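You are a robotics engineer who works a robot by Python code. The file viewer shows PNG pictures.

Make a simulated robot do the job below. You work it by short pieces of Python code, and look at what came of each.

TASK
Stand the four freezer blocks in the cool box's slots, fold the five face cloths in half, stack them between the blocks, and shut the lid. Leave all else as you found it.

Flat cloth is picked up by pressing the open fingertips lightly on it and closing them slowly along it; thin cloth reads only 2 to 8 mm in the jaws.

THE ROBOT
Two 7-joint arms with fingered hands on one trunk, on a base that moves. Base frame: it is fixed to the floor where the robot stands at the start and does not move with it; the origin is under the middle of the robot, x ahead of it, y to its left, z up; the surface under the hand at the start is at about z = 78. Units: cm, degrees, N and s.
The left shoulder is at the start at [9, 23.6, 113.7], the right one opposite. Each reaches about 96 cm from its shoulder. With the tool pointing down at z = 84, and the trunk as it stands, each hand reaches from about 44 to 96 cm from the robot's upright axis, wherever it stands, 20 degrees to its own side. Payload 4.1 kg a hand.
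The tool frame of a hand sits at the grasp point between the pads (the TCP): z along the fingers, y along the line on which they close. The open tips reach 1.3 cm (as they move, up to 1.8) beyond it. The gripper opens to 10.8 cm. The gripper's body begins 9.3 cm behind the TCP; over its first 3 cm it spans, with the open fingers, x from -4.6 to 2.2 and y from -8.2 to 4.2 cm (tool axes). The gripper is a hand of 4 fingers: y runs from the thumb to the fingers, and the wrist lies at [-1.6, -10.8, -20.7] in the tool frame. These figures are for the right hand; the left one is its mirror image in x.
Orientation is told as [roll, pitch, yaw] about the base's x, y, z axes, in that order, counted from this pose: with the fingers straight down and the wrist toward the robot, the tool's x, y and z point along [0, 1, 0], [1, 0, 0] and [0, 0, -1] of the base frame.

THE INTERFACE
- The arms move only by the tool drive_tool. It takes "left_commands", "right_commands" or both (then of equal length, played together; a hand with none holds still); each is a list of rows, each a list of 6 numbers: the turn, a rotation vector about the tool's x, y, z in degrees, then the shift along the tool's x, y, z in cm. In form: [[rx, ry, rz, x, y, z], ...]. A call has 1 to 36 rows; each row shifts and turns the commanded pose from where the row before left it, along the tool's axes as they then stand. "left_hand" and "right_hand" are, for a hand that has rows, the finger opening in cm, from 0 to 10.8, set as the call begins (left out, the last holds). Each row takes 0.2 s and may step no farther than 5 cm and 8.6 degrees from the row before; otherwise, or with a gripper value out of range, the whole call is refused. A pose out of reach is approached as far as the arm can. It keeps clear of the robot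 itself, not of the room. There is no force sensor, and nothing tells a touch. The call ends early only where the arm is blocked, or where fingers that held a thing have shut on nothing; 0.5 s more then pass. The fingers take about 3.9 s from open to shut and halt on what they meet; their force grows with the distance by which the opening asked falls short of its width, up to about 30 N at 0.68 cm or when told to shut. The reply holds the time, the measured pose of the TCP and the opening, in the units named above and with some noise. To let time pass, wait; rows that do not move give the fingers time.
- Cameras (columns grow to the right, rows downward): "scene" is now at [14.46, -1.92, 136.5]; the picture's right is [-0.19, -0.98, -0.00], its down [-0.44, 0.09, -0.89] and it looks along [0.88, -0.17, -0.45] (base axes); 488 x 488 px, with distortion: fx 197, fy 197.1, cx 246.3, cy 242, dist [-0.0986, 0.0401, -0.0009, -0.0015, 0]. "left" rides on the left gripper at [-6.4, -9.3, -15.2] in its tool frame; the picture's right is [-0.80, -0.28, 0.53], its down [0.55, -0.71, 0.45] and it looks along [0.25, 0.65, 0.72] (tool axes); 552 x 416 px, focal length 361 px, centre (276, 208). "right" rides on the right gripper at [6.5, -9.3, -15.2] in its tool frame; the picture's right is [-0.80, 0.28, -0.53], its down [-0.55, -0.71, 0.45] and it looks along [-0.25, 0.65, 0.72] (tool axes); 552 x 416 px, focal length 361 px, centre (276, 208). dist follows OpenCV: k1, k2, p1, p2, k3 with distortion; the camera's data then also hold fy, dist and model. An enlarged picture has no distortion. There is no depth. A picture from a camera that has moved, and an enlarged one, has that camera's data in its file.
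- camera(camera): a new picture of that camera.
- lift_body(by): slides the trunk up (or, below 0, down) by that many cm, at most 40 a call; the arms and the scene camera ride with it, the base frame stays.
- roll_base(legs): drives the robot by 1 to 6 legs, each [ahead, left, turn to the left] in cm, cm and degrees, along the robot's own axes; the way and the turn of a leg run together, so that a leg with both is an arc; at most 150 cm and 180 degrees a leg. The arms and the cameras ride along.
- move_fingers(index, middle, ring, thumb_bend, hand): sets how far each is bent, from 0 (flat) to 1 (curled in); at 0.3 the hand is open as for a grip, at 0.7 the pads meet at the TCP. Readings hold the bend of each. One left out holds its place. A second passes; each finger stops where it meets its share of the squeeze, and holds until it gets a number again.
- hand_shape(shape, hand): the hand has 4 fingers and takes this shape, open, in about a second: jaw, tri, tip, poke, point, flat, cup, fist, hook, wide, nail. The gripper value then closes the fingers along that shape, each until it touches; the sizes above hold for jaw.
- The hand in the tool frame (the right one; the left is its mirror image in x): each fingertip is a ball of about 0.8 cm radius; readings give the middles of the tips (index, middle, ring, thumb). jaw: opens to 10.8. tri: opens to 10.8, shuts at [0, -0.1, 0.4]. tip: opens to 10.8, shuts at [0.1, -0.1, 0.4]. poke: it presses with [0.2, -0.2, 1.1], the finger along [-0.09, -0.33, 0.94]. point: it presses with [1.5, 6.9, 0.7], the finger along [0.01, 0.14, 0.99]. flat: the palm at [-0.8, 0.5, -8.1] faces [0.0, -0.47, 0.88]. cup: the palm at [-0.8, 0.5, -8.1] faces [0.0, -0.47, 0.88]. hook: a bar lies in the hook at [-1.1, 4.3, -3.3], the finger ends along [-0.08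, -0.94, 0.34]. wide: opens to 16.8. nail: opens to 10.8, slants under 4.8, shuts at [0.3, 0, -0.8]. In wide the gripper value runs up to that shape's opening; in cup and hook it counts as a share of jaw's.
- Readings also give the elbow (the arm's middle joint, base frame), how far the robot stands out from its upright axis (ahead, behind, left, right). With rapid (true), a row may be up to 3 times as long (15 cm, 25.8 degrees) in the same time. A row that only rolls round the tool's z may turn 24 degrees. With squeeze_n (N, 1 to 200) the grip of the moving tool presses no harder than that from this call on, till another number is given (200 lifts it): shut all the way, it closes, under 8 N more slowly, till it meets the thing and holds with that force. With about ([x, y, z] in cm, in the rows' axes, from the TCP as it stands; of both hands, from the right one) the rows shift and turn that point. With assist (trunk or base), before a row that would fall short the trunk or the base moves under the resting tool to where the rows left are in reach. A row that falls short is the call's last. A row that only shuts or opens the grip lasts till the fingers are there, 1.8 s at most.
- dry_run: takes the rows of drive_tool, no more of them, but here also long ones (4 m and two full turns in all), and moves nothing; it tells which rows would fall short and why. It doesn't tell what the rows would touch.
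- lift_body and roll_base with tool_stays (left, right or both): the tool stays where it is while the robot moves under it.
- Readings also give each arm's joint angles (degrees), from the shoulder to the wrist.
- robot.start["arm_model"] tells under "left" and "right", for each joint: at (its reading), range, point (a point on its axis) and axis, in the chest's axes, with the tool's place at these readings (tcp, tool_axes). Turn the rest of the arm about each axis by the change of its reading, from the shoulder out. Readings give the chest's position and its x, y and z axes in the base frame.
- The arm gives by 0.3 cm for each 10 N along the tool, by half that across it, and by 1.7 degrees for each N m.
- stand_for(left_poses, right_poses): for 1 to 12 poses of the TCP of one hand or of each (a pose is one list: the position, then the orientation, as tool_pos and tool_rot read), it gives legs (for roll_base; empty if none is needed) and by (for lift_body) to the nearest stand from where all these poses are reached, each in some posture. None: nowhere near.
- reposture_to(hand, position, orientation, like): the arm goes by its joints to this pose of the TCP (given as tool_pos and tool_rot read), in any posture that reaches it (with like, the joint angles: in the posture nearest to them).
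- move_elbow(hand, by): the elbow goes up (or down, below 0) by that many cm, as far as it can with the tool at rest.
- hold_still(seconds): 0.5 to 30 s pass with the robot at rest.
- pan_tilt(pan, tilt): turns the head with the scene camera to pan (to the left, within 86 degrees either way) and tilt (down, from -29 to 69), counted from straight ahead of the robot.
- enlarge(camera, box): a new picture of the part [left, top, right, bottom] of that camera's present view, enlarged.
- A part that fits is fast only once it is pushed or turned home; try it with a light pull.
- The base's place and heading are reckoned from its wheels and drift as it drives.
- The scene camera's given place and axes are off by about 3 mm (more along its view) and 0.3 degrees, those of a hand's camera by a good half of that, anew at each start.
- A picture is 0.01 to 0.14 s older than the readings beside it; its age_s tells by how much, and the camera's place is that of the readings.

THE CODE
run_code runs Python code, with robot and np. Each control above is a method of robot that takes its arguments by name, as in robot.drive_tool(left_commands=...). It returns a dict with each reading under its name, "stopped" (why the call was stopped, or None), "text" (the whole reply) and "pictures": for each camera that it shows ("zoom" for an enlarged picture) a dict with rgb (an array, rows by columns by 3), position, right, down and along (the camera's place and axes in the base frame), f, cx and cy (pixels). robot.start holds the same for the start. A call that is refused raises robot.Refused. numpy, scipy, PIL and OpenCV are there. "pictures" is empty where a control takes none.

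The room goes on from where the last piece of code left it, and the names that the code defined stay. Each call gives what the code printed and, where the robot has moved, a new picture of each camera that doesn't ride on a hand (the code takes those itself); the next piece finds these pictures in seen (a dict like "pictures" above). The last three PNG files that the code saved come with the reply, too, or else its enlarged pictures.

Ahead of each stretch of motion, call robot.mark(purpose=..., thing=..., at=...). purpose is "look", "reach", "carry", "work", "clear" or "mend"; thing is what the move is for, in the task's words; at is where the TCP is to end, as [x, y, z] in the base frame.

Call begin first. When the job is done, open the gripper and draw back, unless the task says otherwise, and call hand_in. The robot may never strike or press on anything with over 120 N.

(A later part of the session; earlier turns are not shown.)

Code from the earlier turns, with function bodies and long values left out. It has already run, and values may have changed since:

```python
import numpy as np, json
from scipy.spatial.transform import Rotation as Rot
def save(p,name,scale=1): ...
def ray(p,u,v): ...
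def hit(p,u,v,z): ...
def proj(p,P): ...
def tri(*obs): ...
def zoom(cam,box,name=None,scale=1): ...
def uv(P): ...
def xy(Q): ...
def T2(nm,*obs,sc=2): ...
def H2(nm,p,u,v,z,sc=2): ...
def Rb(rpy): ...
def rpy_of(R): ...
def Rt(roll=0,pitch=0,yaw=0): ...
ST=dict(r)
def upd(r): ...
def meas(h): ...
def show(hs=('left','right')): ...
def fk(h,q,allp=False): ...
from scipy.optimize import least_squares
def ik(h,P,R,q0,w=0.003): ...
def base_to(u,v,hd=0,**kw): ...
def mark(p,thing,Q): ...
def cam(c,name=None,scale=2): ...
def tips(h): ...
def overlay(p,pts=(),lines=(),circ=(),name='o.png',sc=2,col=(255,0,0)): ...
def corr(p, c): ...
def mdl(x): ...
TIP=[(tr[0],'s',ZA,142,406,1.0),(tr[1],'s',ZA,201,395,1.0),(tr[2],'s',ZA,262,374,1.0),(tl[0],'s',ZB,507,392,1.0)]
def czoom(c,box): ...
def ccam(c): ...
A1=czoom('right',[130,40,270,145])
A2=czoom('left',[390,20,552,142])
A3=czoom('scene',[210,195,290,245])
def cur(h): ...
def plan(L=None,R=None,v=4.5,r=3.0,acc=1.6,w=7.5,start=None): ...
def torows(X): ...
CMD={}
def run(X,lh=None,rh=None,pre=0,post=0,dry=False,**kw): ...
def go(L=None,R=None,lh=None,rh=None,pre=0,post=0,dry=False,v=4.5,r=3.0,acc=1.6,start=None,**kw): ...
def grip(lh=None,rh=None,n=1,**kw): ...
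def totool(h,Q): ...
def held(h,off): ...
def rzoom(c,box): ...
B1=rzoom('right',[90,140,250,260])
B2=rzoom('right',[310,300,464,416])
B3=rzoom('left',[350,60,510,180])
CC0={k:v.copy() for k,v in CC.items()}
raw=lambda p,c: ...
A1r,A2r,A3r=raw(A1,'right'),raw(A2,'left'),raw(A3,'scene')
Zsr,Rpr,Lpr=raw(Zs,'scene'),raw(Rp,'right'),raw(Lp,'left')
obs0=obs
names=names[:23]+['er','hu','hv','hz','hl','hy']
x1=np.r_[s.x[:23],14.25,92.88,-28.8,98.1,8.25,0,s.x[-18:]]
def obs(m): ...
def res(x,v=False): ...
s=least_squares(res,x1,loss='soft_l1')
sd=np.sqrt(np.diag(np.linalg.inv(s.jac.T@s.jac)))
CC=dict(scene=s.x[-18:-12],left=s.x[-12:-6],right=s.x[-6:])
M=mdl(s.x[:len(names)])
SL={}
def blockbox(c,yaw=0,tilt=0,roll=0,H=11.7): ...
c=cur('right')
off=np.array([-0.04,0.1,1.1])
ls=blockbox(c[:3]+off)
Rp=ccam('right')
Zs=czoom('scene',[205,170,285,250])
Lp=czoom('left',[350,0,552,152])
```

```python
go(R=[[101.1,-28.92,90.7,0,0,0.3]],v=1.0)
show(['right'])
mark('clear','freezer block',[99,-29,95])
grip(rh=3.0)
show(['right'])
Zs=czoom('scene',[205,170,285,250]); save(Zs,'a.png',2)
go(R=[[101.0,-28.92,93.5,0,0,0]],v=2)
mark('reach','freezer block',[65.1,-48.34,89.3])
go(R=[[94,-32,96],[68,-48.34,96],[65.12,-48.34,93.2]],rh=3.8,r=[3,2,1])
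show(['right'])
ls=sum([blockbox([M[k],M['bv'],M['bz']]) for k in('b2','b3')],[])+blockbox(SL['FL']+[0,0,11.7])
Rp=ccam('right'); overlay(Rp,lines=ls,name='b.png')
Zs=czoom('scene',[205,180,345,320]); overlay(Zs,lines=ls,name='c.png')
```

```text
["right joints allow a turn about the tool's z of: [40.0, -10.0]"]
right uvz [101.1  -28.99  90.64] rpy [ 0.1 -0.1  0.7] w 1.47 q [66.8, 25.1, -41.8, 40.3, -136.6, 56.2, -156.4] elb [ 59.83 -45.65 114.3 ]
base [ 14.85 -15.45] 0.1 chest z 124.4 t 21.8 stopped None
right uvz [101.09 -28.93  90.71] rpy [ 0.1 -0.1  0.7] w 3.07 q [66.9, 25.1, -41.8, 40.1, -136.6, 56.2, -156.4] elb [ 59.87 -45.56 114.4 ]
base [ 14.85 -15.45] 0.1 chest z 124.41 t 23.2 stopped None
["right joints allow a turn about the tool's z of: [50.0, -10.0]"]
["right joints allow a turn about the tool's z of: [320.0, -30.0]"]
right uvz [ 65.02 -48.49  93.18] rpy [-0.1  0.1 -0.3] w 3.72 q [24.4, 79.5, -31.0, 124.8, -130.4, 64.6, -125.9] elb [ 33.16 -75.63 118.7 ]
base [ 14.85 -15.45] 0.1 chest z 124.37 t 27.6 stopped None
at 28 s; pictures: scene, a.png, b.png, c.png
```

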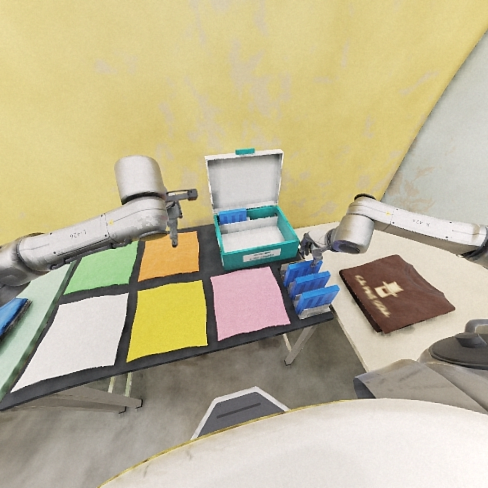

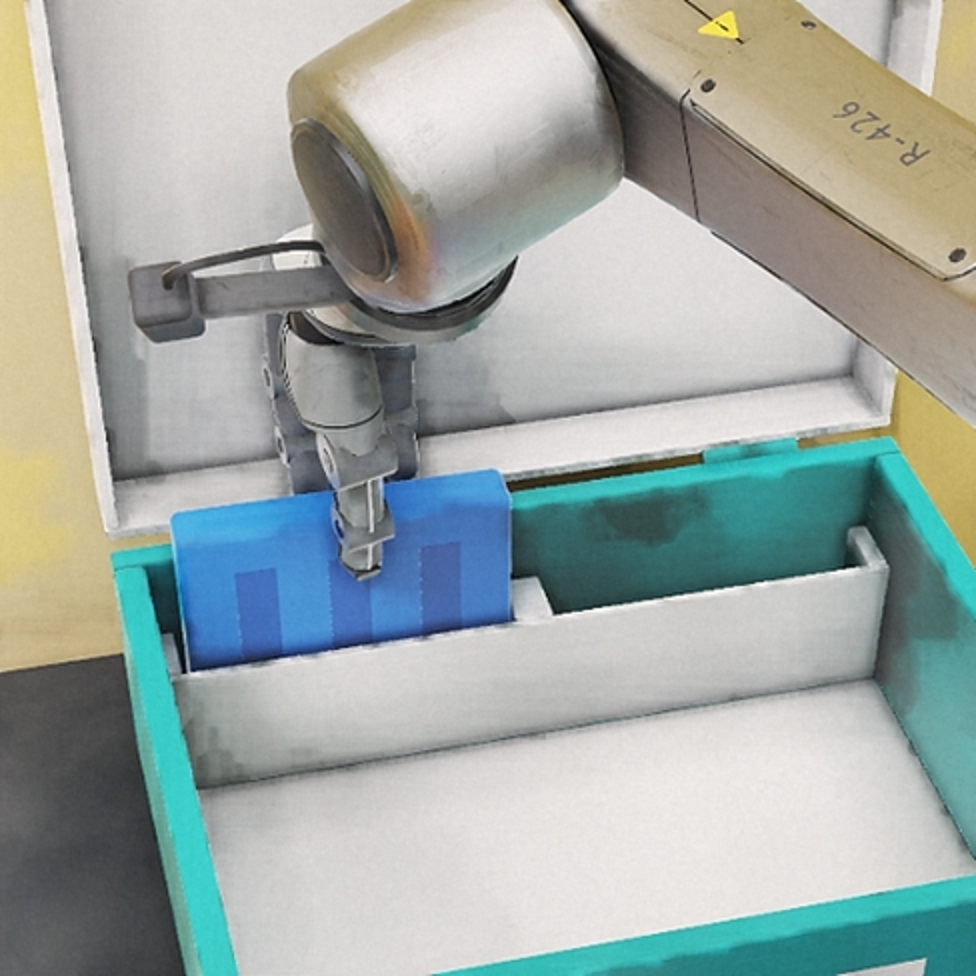

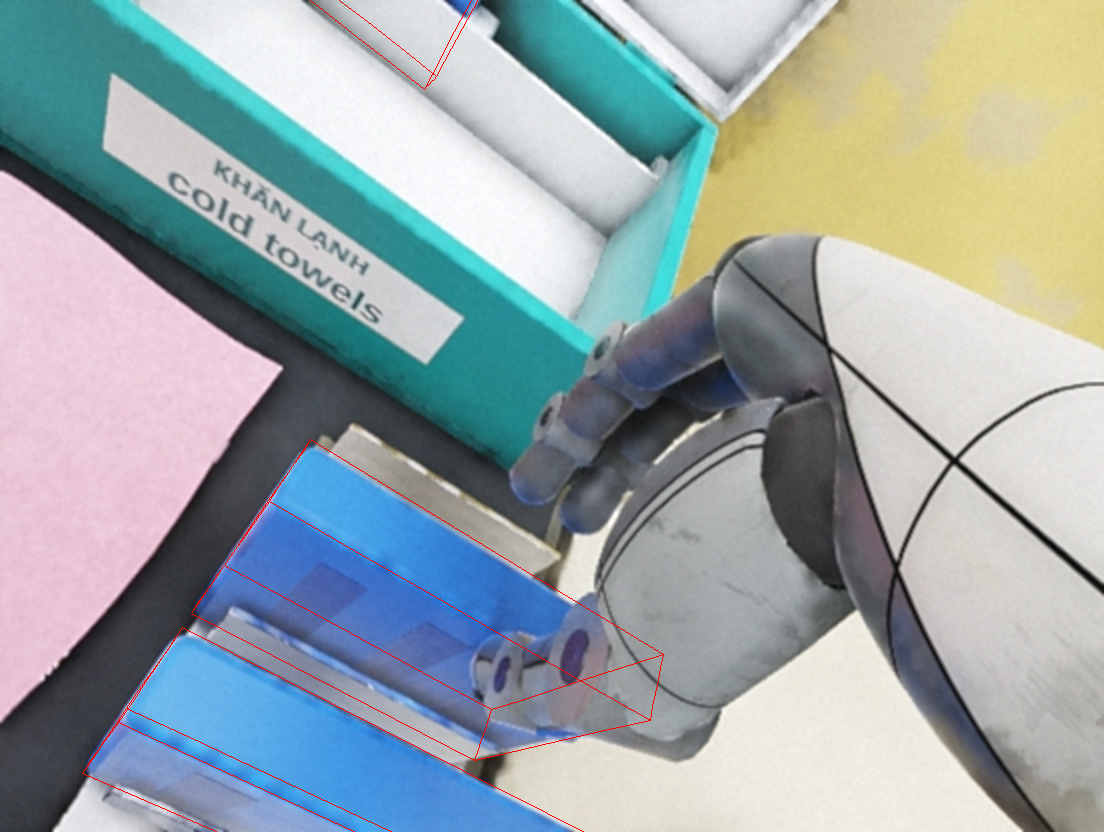

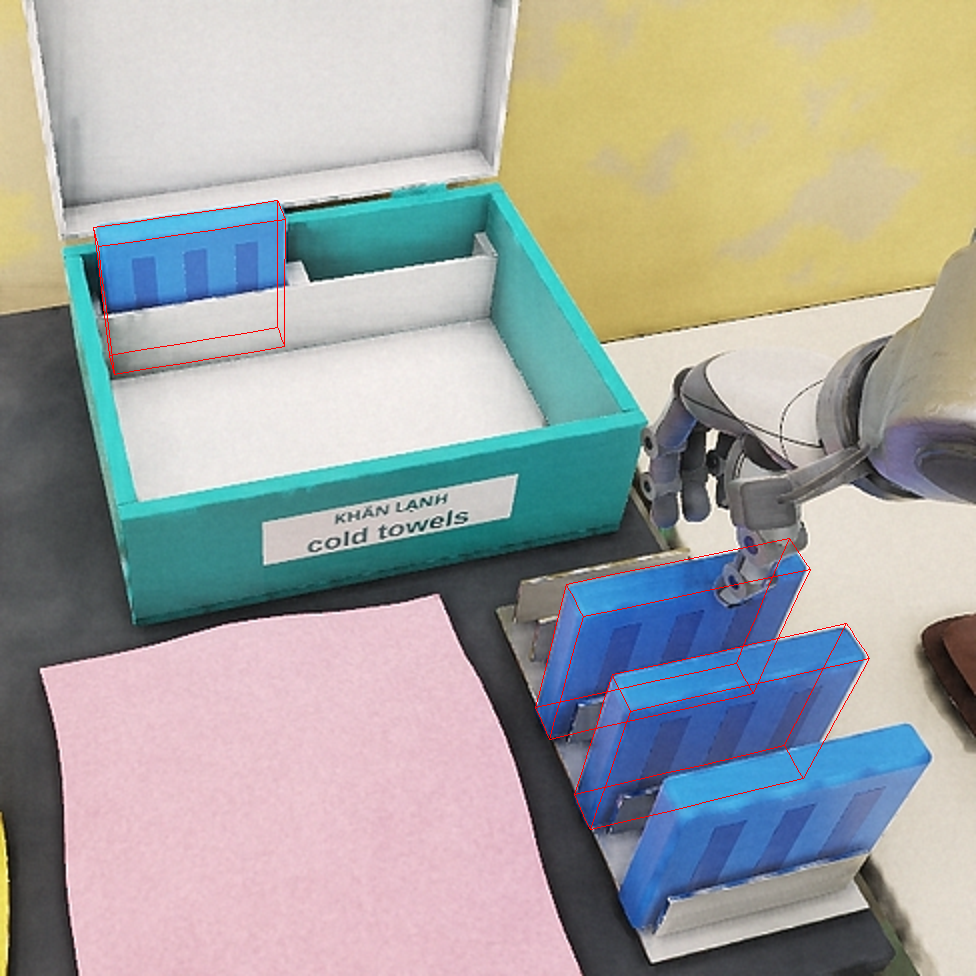

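```python
go(R=[[65.08,-48.38,89.35,0,0,0]],v=1.5)
grip(rh=0); show(['right']); G0=cur('right')
mark('carry','freezer block',[101.14,-43.8,90.7])
go(R=[[65.08,-48.38,95,0,0,0],[66,-48.38,102.5],[88,-44,102.5],[95,-43.83,98],[101.15,-43.83,97.6,0,0,0.3],[101.15,-43.83,96.3]],v=[2,4,4,3,2.5,1],r=[1,3,3,2,.6])
show(['right']); print(ST['right_fingertips'])
c=cur('right'); off=np.array([-0.04,M['bv']-G0[1],M['bz']-G0[2]]); print(off); ls=blockbox(c[:3]+off,yaw=c[5])
def slotlines(k):
    c=SL[k]; a=M['s']/2; b=(M['er']-M['rh'])/2
    return [[xy([c[0]+i*a,c[1]+j*b,M['zd']]) for i,j in((1,1),(1,-1),(-1,-1),(-1,1),(1,1))]]
Rp=ccam('right'); overlay(Rp,lines=ls+slotlines('FR'),name='a.png')
Zs=czoom('scene',[215,165,295,245]); overlay(Zs,lines=ls+slotlines('FR'),name='b.png')
```

```text
["right joints allow a turn about the tool's z of: [320.0, -30.0]"]
right uvz [ 65.19 -48.29  89.26] rpy [-0.1  0.2  0.4] w 1.53 q [22.4, 76.3, -33.6, 122.5, -135.2, 62.0, -126.4] elb [ 33.15 -75.18 116.3 ]
base [ 14.85 -15.45] 0.1 chest z 124.37 t 31.1 stopped None
["right joints allow a turn about the tool's z of: [60.0, 0.0]"]
right uvz [101.22 -44.02  96.45] rpy [-0.2  0.  -0.1] w 1.43 q [65.1, 39.2, -38.9, 43.3, -125.5, 58.4, -169.0] elb [ 57.75 -54.51 116.9 ]
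base [ 14.85 -15.45] 0.1 chest z 124.44 t 36.6 stopped None
[[0.92, 1.45, 0.47], [-0.93, 1.52, 0.4], [-2.67, 1.44, 0.02], [0.01, -1.74, 0.29]]
[-0.04 -0.05  1.2 ]
at 37 s; pictures: scene, a.png, b.png
```

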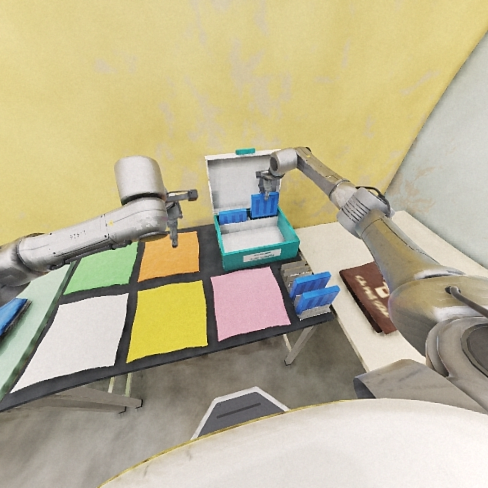

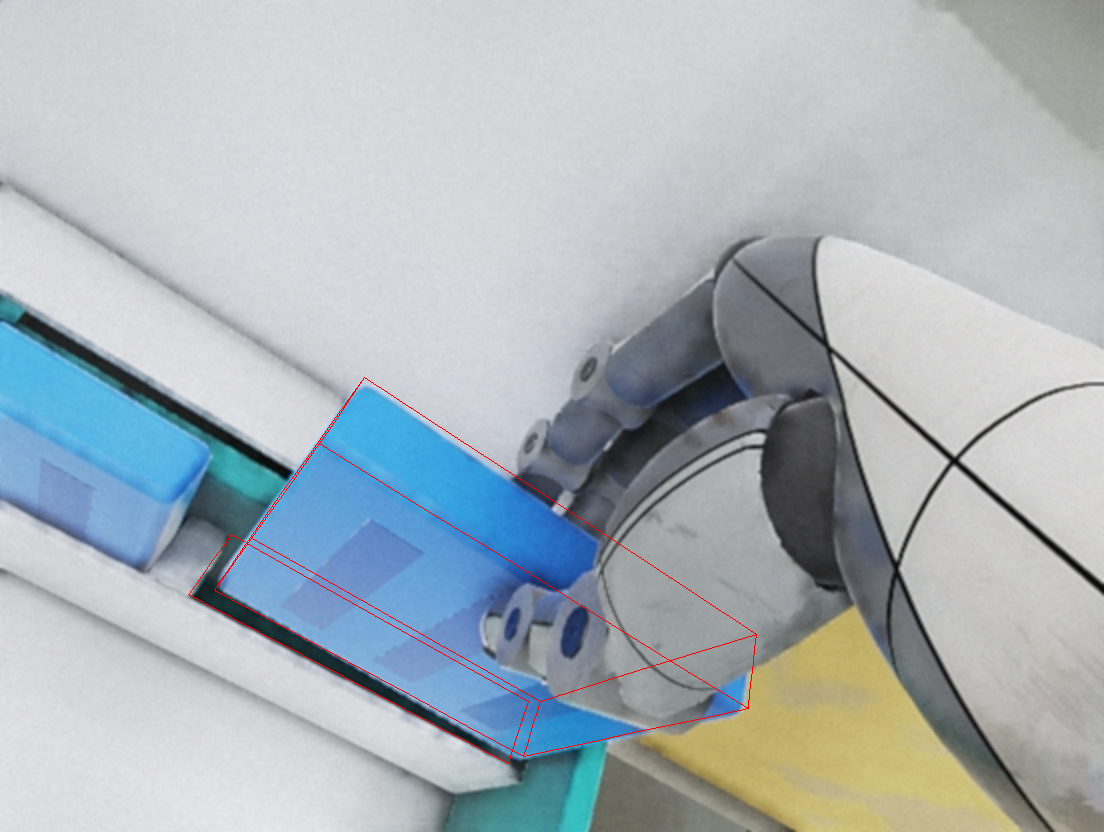

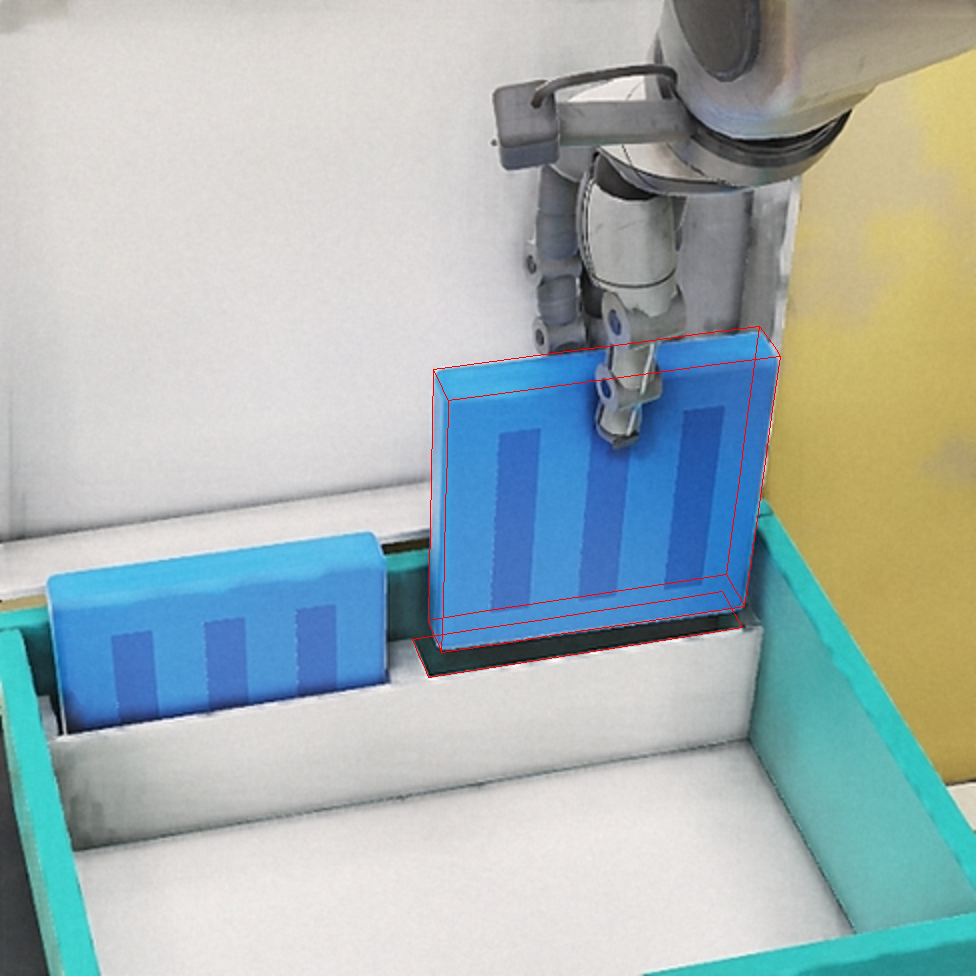

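```python
go(R=[[101.17,-43.72,96.1,0,0,0.1],[101.15,-43.72,94.6],[101.1,-43.72,90.6]],v=[0.4,0.7,1.0],r=0.2)
show(['right']); print(ST['right_fingertips'])
Rp=ccam('right'); c=cur('right'); overlay(Rp,lines=blockbox(c[:3]+off,yaw=c[5]),name='a.png')
assert abs(c[2]-90.6)<0.35 and ST['right_width']>1.2
mark('clear','freezer block',[101,-43.7,93.5])
grip(rh=3.0)
mark('reach','freezer block',[59.3,-48.34,89.3])
go(R=[[101.0,-43.72,94,0,0,0],[94,-44.5,96],[63,-48.34,96],[59.3,-48.34,93.2]],rh=3.4,v=[2,4.5,4.5,3],r=[1,3,2,1])
show(['right'])
ls=sum([blockbox([M[k],M['bv'],M['bz']]) for k in('b2','b1')],[])+blockbox(SL['FL']+[0,0,11.7])+blockbox(SL['FR']+[0,0,11.7])
Rp=ccam('right'); overlay(Rp,lines=ls,name='b.png')
Zs=czoom('scene',[205,180,345,320]); overlay(Zs,lines=ls,name='c.png')
```

```text
["right joints allow a turn about the tool's z of: [60.0, 0.0]"]
right uvz [101.15 -43.7   90.61] rpy [ 0.3 -0.1  0.2] w 1.45 q [62.2, 36.3, -39.6, 39.0, -125.1, 52.1, -170.9] elb [ 57.5  -53.39 114.4 ]
base [ 14.85 -15.45] 0.1 chest z 124.44 t 38.7 stopped None
[[0.85, 1.45, 0.43], [-0.93, 1.52, 0.4], [-2.81, 1.5, -0.01], [0.01, -1.74, 0.29]]
["right joints allow a turn about the tool's z of: [310.0, -30.0]"]
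right uvz [ 59.28 -48.33  92.97] rpy [-0.2 -0.3  0.2] w 3.49 q [18.1, 85.7, -29.8, 134.3, -133.9, 62.5, -118.3] elb [ 29.88 -76.73 121.7 ]
base [ 14.85 -15.45] 0.1 chest z 124.43 t 44.4 stopped None
at 44 s; pictures: scene, a.png, b.png, c.png
```

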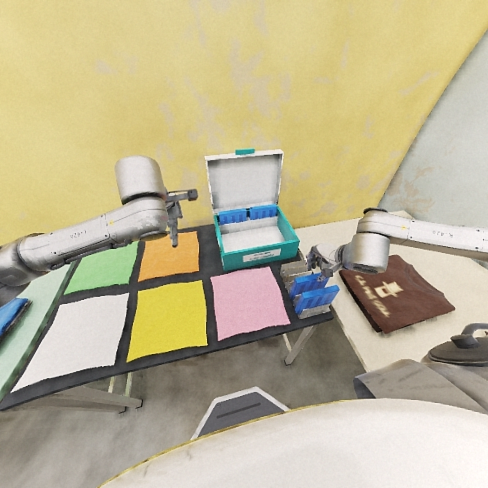

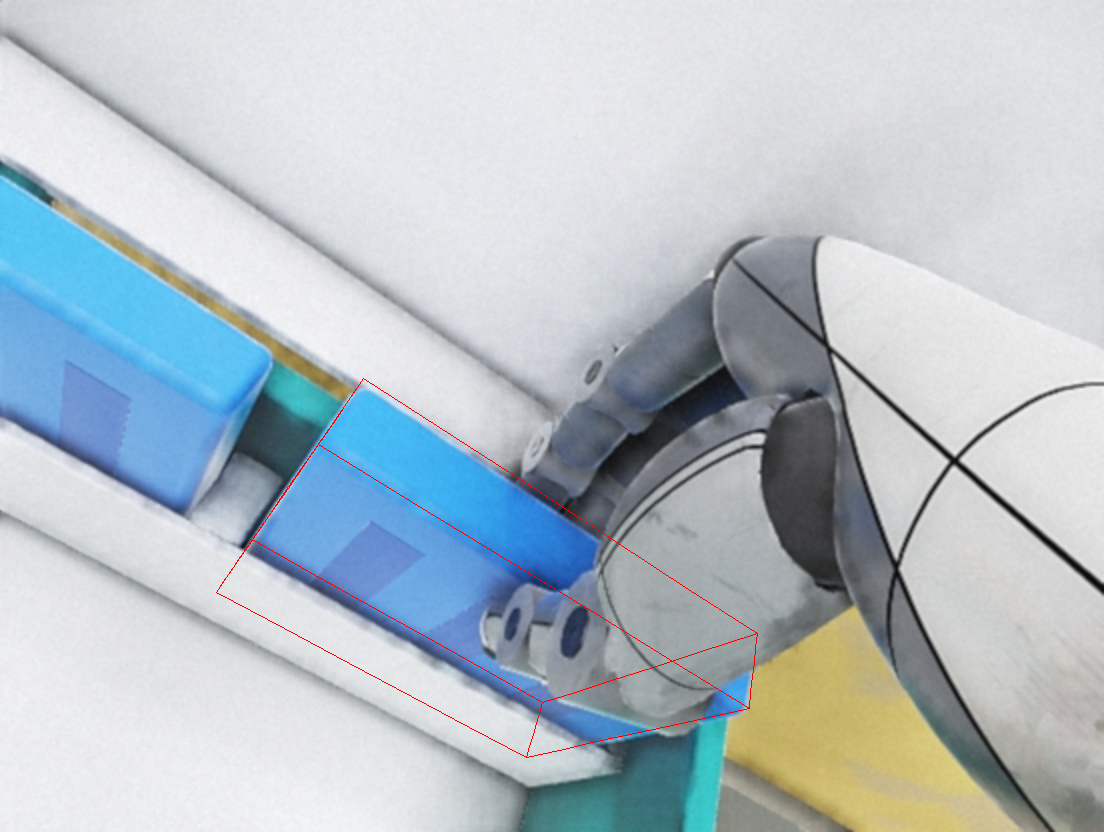

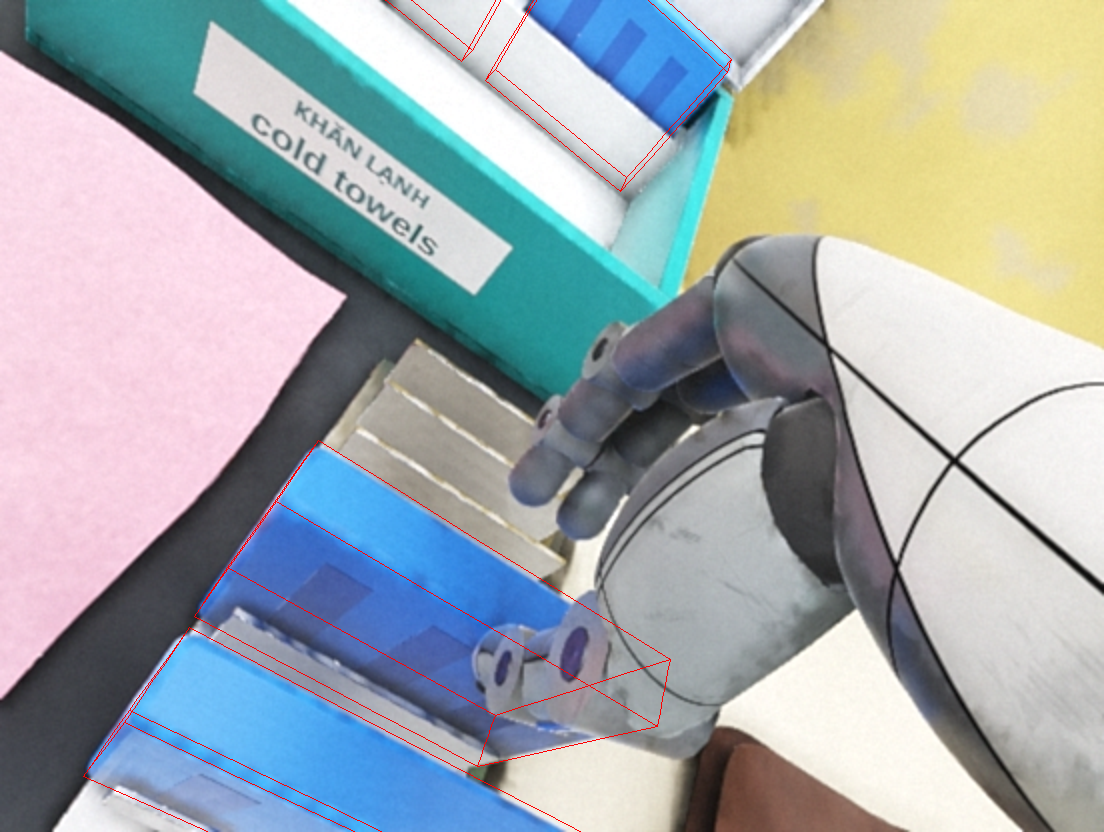

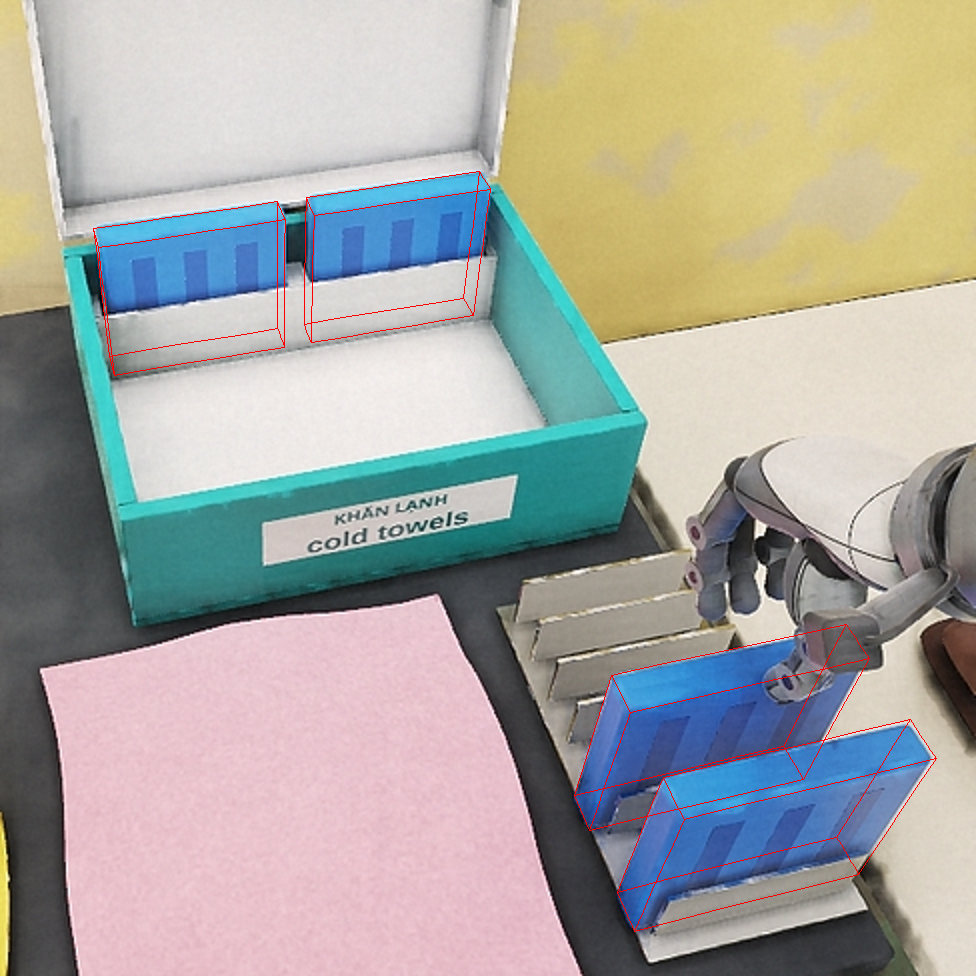

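```python
go(R=[[59.28,-48.38,89.35,0,0,0]],v=1.5)
grip(rh=0); show(['right']); G0=cur('right')
mark('carry','freezer block',[80.38,-28.86,90.0])
go(R=[[59.3,-48.38,95.5,0,0,0],[66,-43,102],[80.9,-28.86,102],[80.9,-28.86,98.2],[80.42,-28.86,96.4,0,0,0.2]],v=[2,4,4,2.5,1],r=[1,3,1.5,.6])
show(['right']); print(ST['right_fingertips'])
c=cur('right'); off=np.array([-0.04,M['bv']-G0[1],M['bz']-G0[2]]); print(off); ls=blockbox(c[:3]+off,yaw=c[5])
Rp=ccam('right'); overlay(Rp,lines=ls+slotlines('NL'),name='a.png')
Lp=czoom('left',[392,130,552,290]); overlay(Lp,lines=ls+slotlines('NL'),name='b.png')
```

```text
["right joints allow a turn about the tool's z of: [310.0, -30.0]"]
right uvz [ 59.31 -48.34  89.34] rpy [-0.   0.1  0.2] w 1.53 q [16.0, 82.3, -32.3, 132.1, -139.0, 61.0, -118.5] elb [ 29.91 -76.41 119.1 ]
base [ 14.85 -15.45] 0.1 chest z 124.43 t 47.4 stopped None
["right joints allow a turn about the tool's z of: [310.0, -40.0]"]
right uvz [ 80.43 -29.02  96.46] rpy [-0.1  0.1 -0.1] w 1.39 q [55.3, 45.6, -44.3, 101.5, -138.3, 84.1, -125.3] elb [ 53.43 -59.66 112.9 ]
base [ 14.85 -15.45] 0.1 chest z 124.3 t 51.7 stopped None
[[0.94, 1.5, 0.46], [-0.91, 1.38, 0.48], [-2.83, 1.37, -0.01], [0.02, -1.79, 0.38]]
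[-0.04 -0.    1.12]
at 52 s; pictures: scene, a.png, b.png
```

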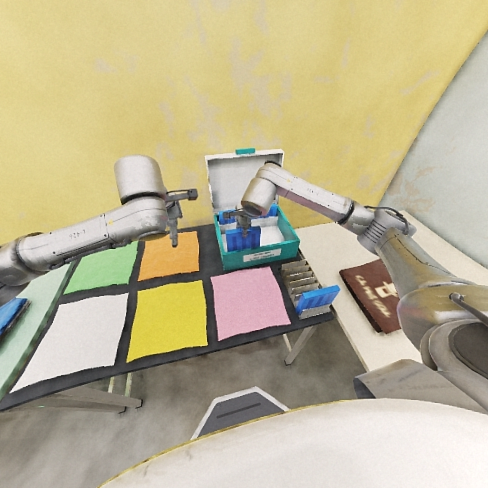

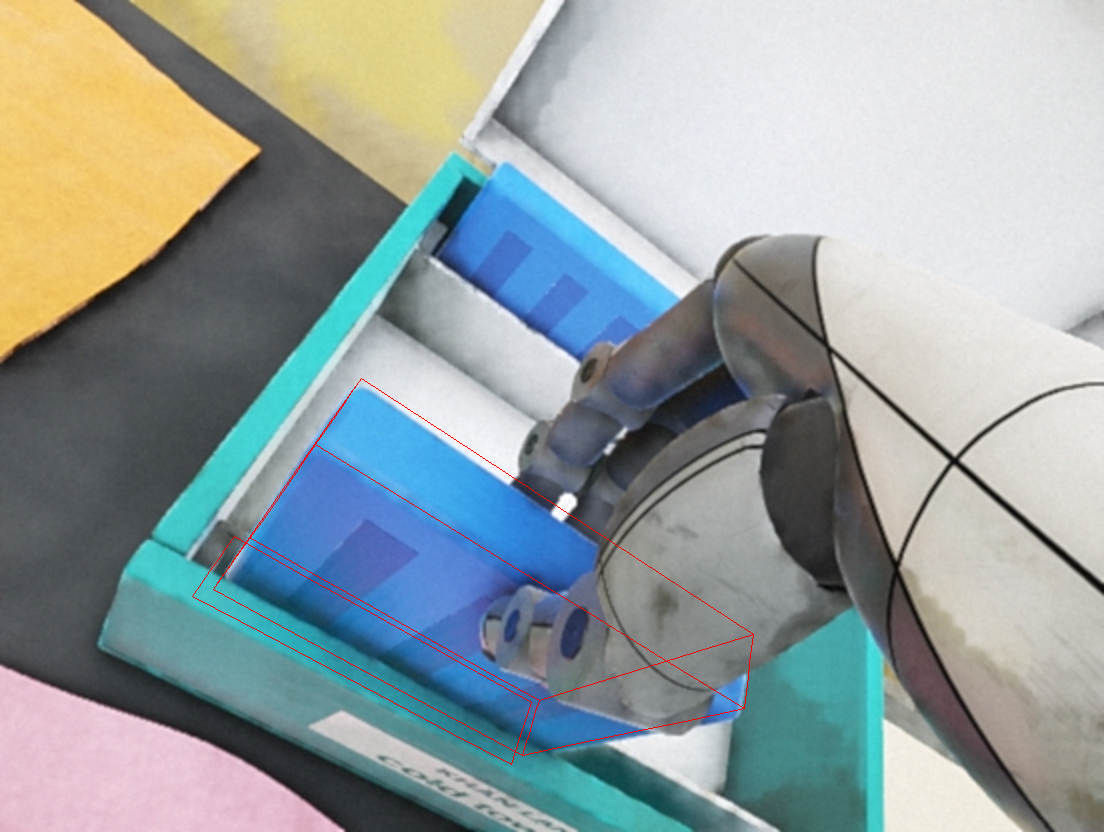

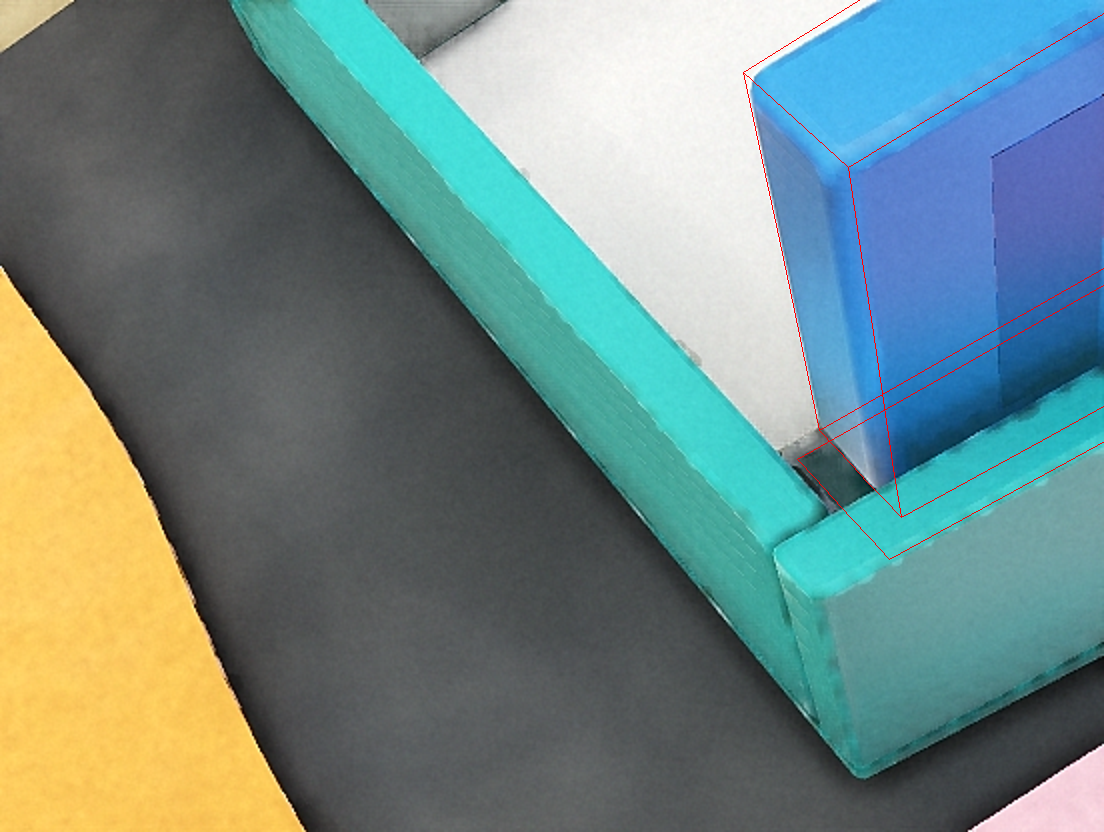

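```python
go(R=[[80.42,-28.86,96.1,0,0,0.0],[80.42,-28.86,94.6],[80.42,-28.86,90.1]],v=[0.4,0.7,1.0],r=0.2)
show(['right']); print(ST['right_fingertips'])
Rp=ccam('right'); c=cur('right'); overlay(Rp,lines=blockbox(c[:3]+off,yaw=c[5]),name='a.png')
assert abs(c[2]-90.1)<0.35 and ST['right_width']>1.2
mark('clear','freezer block',[80.4,-28.9,93.5])
grip(rh=3.0)
W1=[[80.4,-28.86,94.5,0,0,0],[57,-46,95],[53.52,-48.34,92.8]]
go(R=W1+[[53.52,-48.34,89.35],[53.52,-48.34,94.8],[63,-47,102],[80.9,-43.8,102]],dry=True)
```

```text
["right joints allow a turn about the tool's z of: [310.0, -40.0]"]
right uvz [ 80.48 -28.59  91.82] rpy [ 0.4 -0.7  0.1] w 1.51 q [51.3, 43.5, -46.0, 99.1, -143.1, 78.9, -125.1] elb [ 52.44 -59.19 110.3 ]
base [ 14.85 -15.45] 0.1 chest z 124.51 t 54.0 stopped None
[[0.93, 1.34, 0.27], [-1.02, 1.21, 0.32], [-2.69, 1.11, -0.02], [-0.05, -1.9, 0.35]]
Traceback (most recent call last):
  File "code25", line 5, in <module>
    assert abs(c[2]-90.1)<0.35 and ST['right_width']>1.2
           ^^^^^^^^^^^^^^^^^^^^^^^^^^^^^^^^^^^^^^^^^^^^^
AssertionError
at 54 s; pictures: scene, a.png
```

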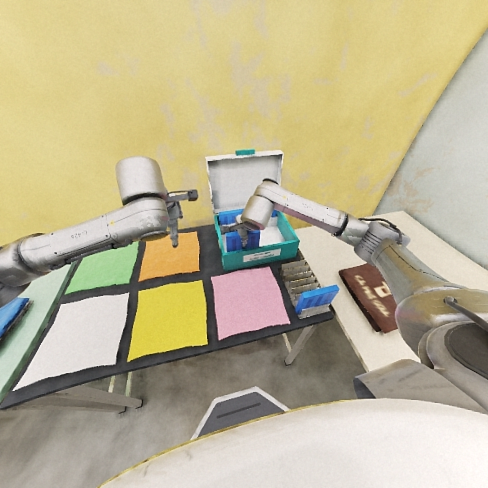

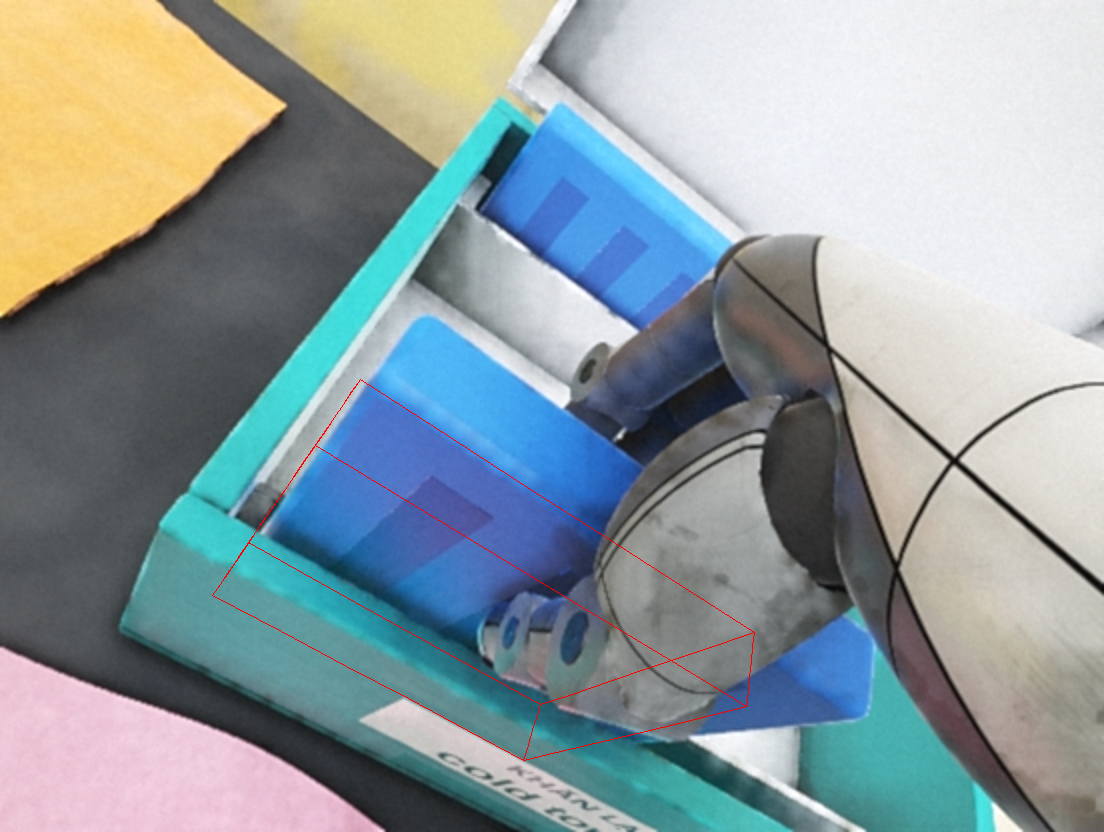

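```python
Lp=czoom('left',[440,150,552,260]); overlay(Lp,lines=slotlines('NL'),name='a.png')
Rp=czoom('right',[60,130,460,416]); overlay(Rp,lines=slotlines('NL')+slotlines('NR'),name='b.png')
Zs=czoom('scene',[210,195,290,275]); overlay(Zs,lines=slotlines('NL'),name='c.png')
```

```text
at 54 s; pictures: a.png, b.png, c.png
```

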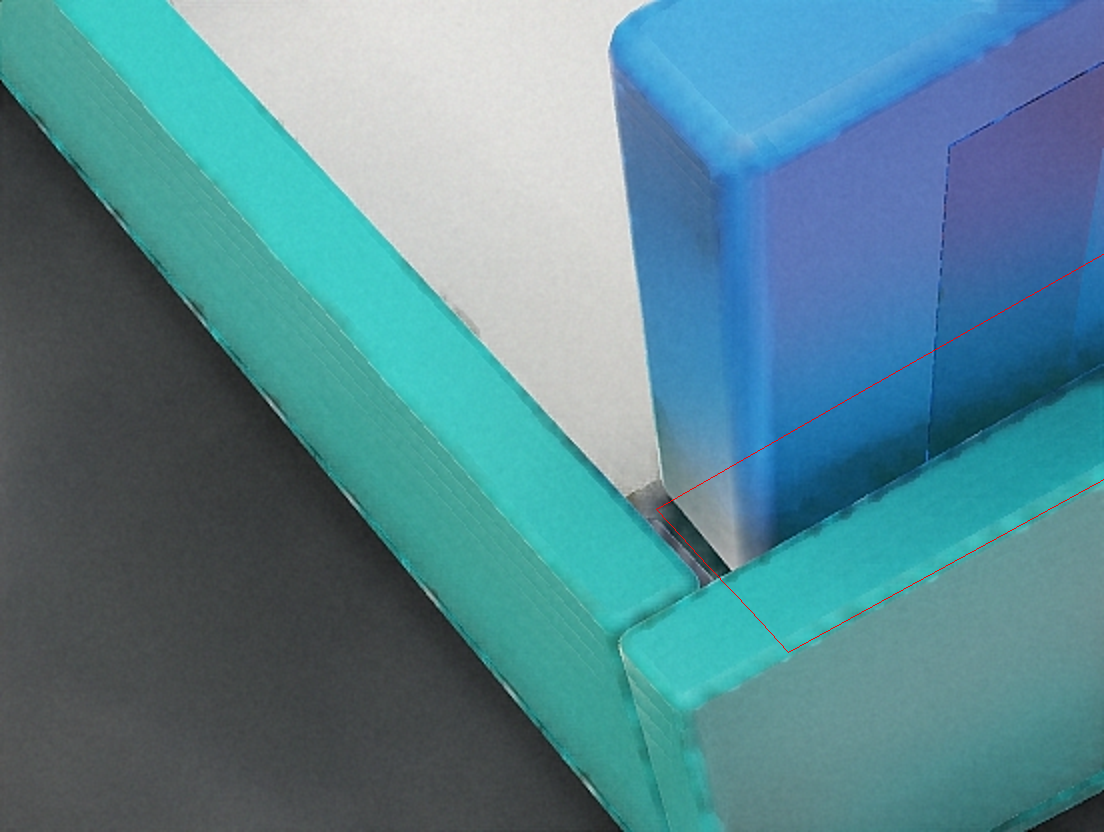

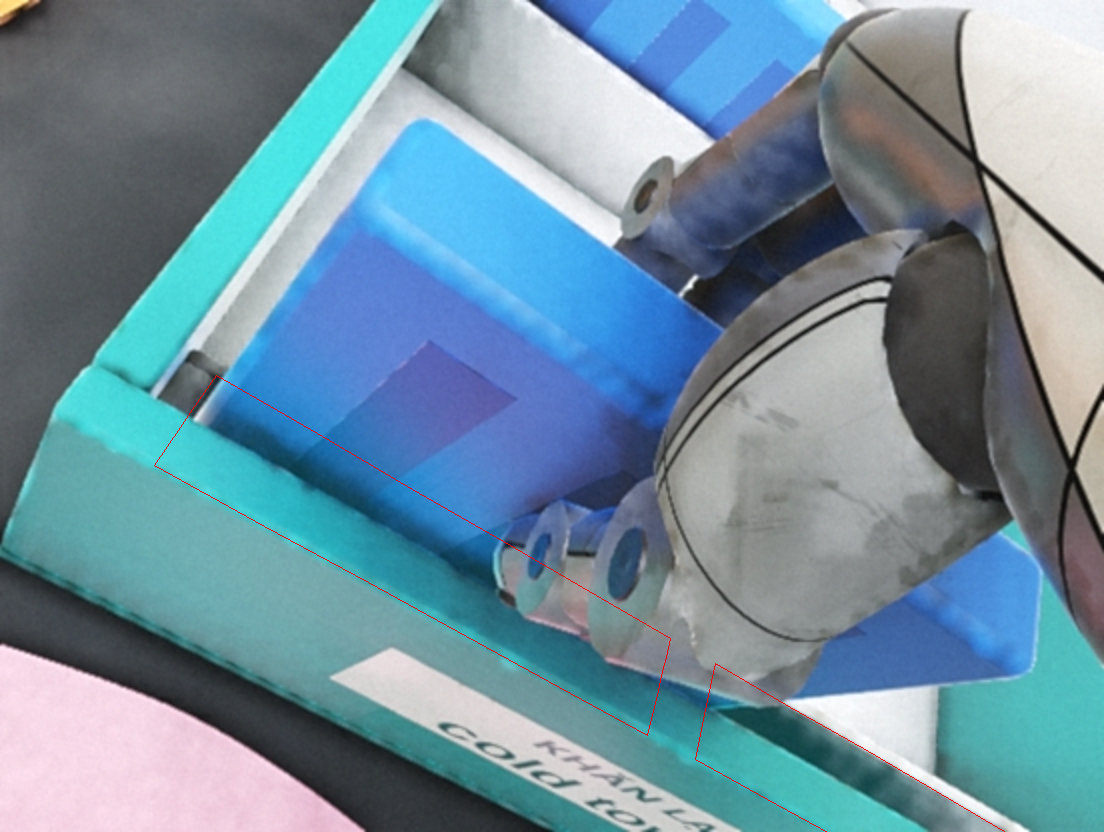

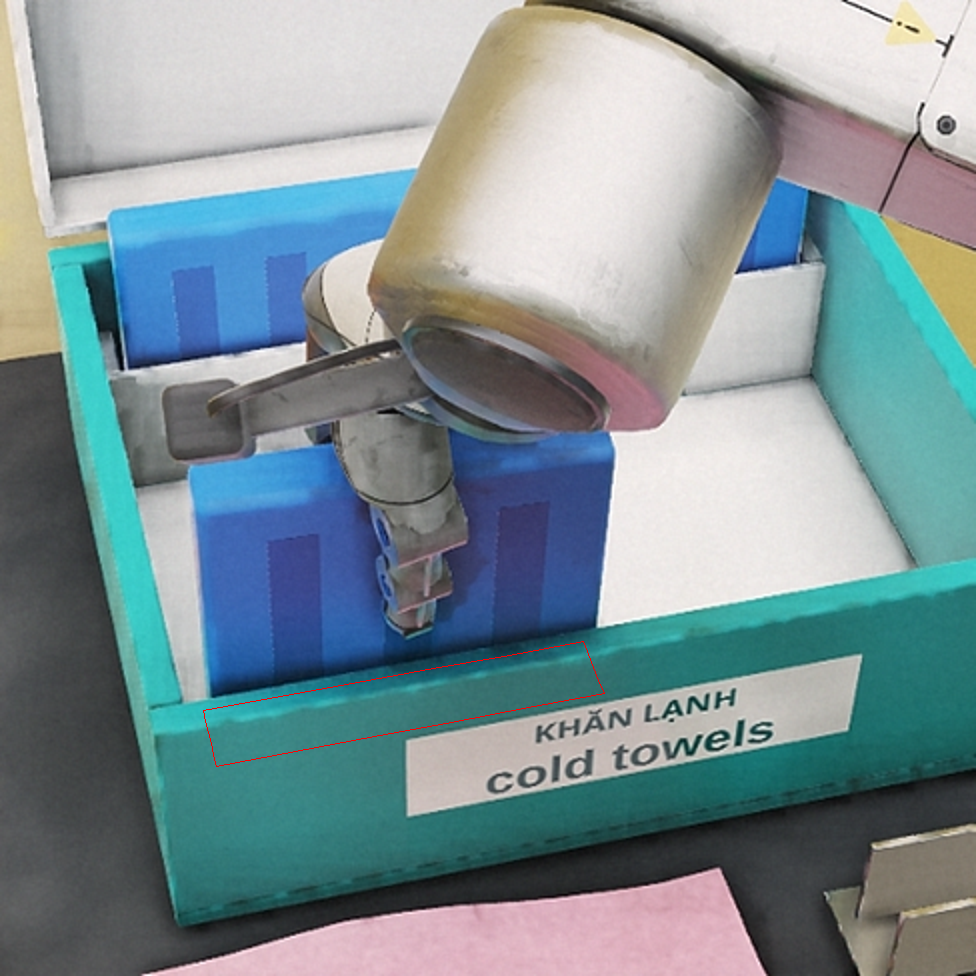

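```python
T2('s1 TL',(Zs,267,540),(Rp,430,340),(Lp,949,146))
T2('s1 TR',(Zs,318,533),(Rp,518,398))
H2('s3 TL',Zs,500,508,95.0);H2('s3 TR',Zs,548,501,95.0);H2('s1 TL',Zs,267,540,95.0)
H2('blk bottom back-left',Lp,662,484,M['zd']); H2('blk bottom left edge',Lp,733,570,M['zd'])
H2('div inner',Lp,650,515,M['zd']);H2('div outer',Lp,627,497,M['zd']);H2('div outer',Lp,660,478,M['zd'])
H2('div inner R',Rp,900,770,M['zd']);H2('div outer R',Rp,900,757,M['zd']);H2('div outer R',Rp,1033,831,M['zd']);H2('div inner R',Rp,1003,831,M['zd'])
H2('rim inner',Lp,733,571,M['zr']);H2('rim inner',Lp,1100,366,M['zr']);H2('rim inner',Rp,155,398,M['zr']);H2('rim inner',Rp,930,830,M['zr'])
H2('endrib',Rp,205,356,M['zd']); H2('endrib',Rp,214,378,M['zd'])
print(cur('right'),CMD['right'])
```

```text
s1 TL [ 78.83 -24.32  95.18] [0.03, 0.05, 0.04]
s1 TR [ 78.63 -25.86  95.37] [0.01, 0.01]
s3 TL [ 78.73 -31.57  95.  ]
s3 TR [ 78.68 -33.09  95.  ]
s1 TL [ 79.06 -24.35  95.  ]
blk bottom back-left [ 81.88 -22.41  84.97]
blk bottom left edge [ 80.39 -22.33  84.97]
div inner [ 81.58 -22.04  84.97]
div outer [ 81.96 -21.98  84.97]
div outer [ 81.96 -22.45  84.97]
div inner R [ 81.65 -43.88  84.97]
div outer R [ 82.   -43.84  84.97]
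div outer R [ 82.1  -49.32  84.97]
div inner R [ 81.62 -48.05  84.97]
rim inner [ 78.94 -21.59  88.47]
rim inner [ 78.94 -25.94  88.47]
rim inner [ 78.91 -21.47  88.47]
rim inner [ 79.02 -41.54  88.47]
endrib [ 81.88 -21.7   84.97]
endrib [ 81.52 -22.14  84.97]
[ 80.48 -28.59  91.82   0.4   -0.7    0.1 ] [ 80.42 -28.86  90.1    0.     0.     0.  ]
at 54 s; pictures: none, as the robot has not moved
```

```python
mark('mend','freezer block',[80.4,-28.86,91.8])
go(R=[[80.42,-28.86,91.75,0,0,0]],start={'right':CMD['right']},v=0.8)
show(['right']); print(ST['right_fingertips'])
Lp=czoom('left',[440,150,552,260]); overlay(Lp,lines=slotlines('NL'),name='a.png')
Rp=czoom('right',[60,130,460,416]); overlay(Rp,lines=slotlines('NL')+slotlines('NR'),name='b.png')
```

```text
["right joints allow a turn about the tool's z of: [310.0, -40.0]"]
right uvz [ 80.49 -28.7   91.97] rpy [ 0.2 -0.1  0. ] w 1.43 q [51.7, 43.9, -46.1, 99.8, -142.5, 79.8, -124.8] elb [ 52.57 -59.36 110.6 ]
base [ 14.85 -15.45] 0.1 chest z 124.47 t 55.1 stopped None
[[0.93, 1.34, 0.27], [-1.04, 1.29, 0.36], [-2.67, 1.31, -0.03], [-0.05, -1.9, 0.35]]
at 55 s; pictures: scene, a.png, b.png
```

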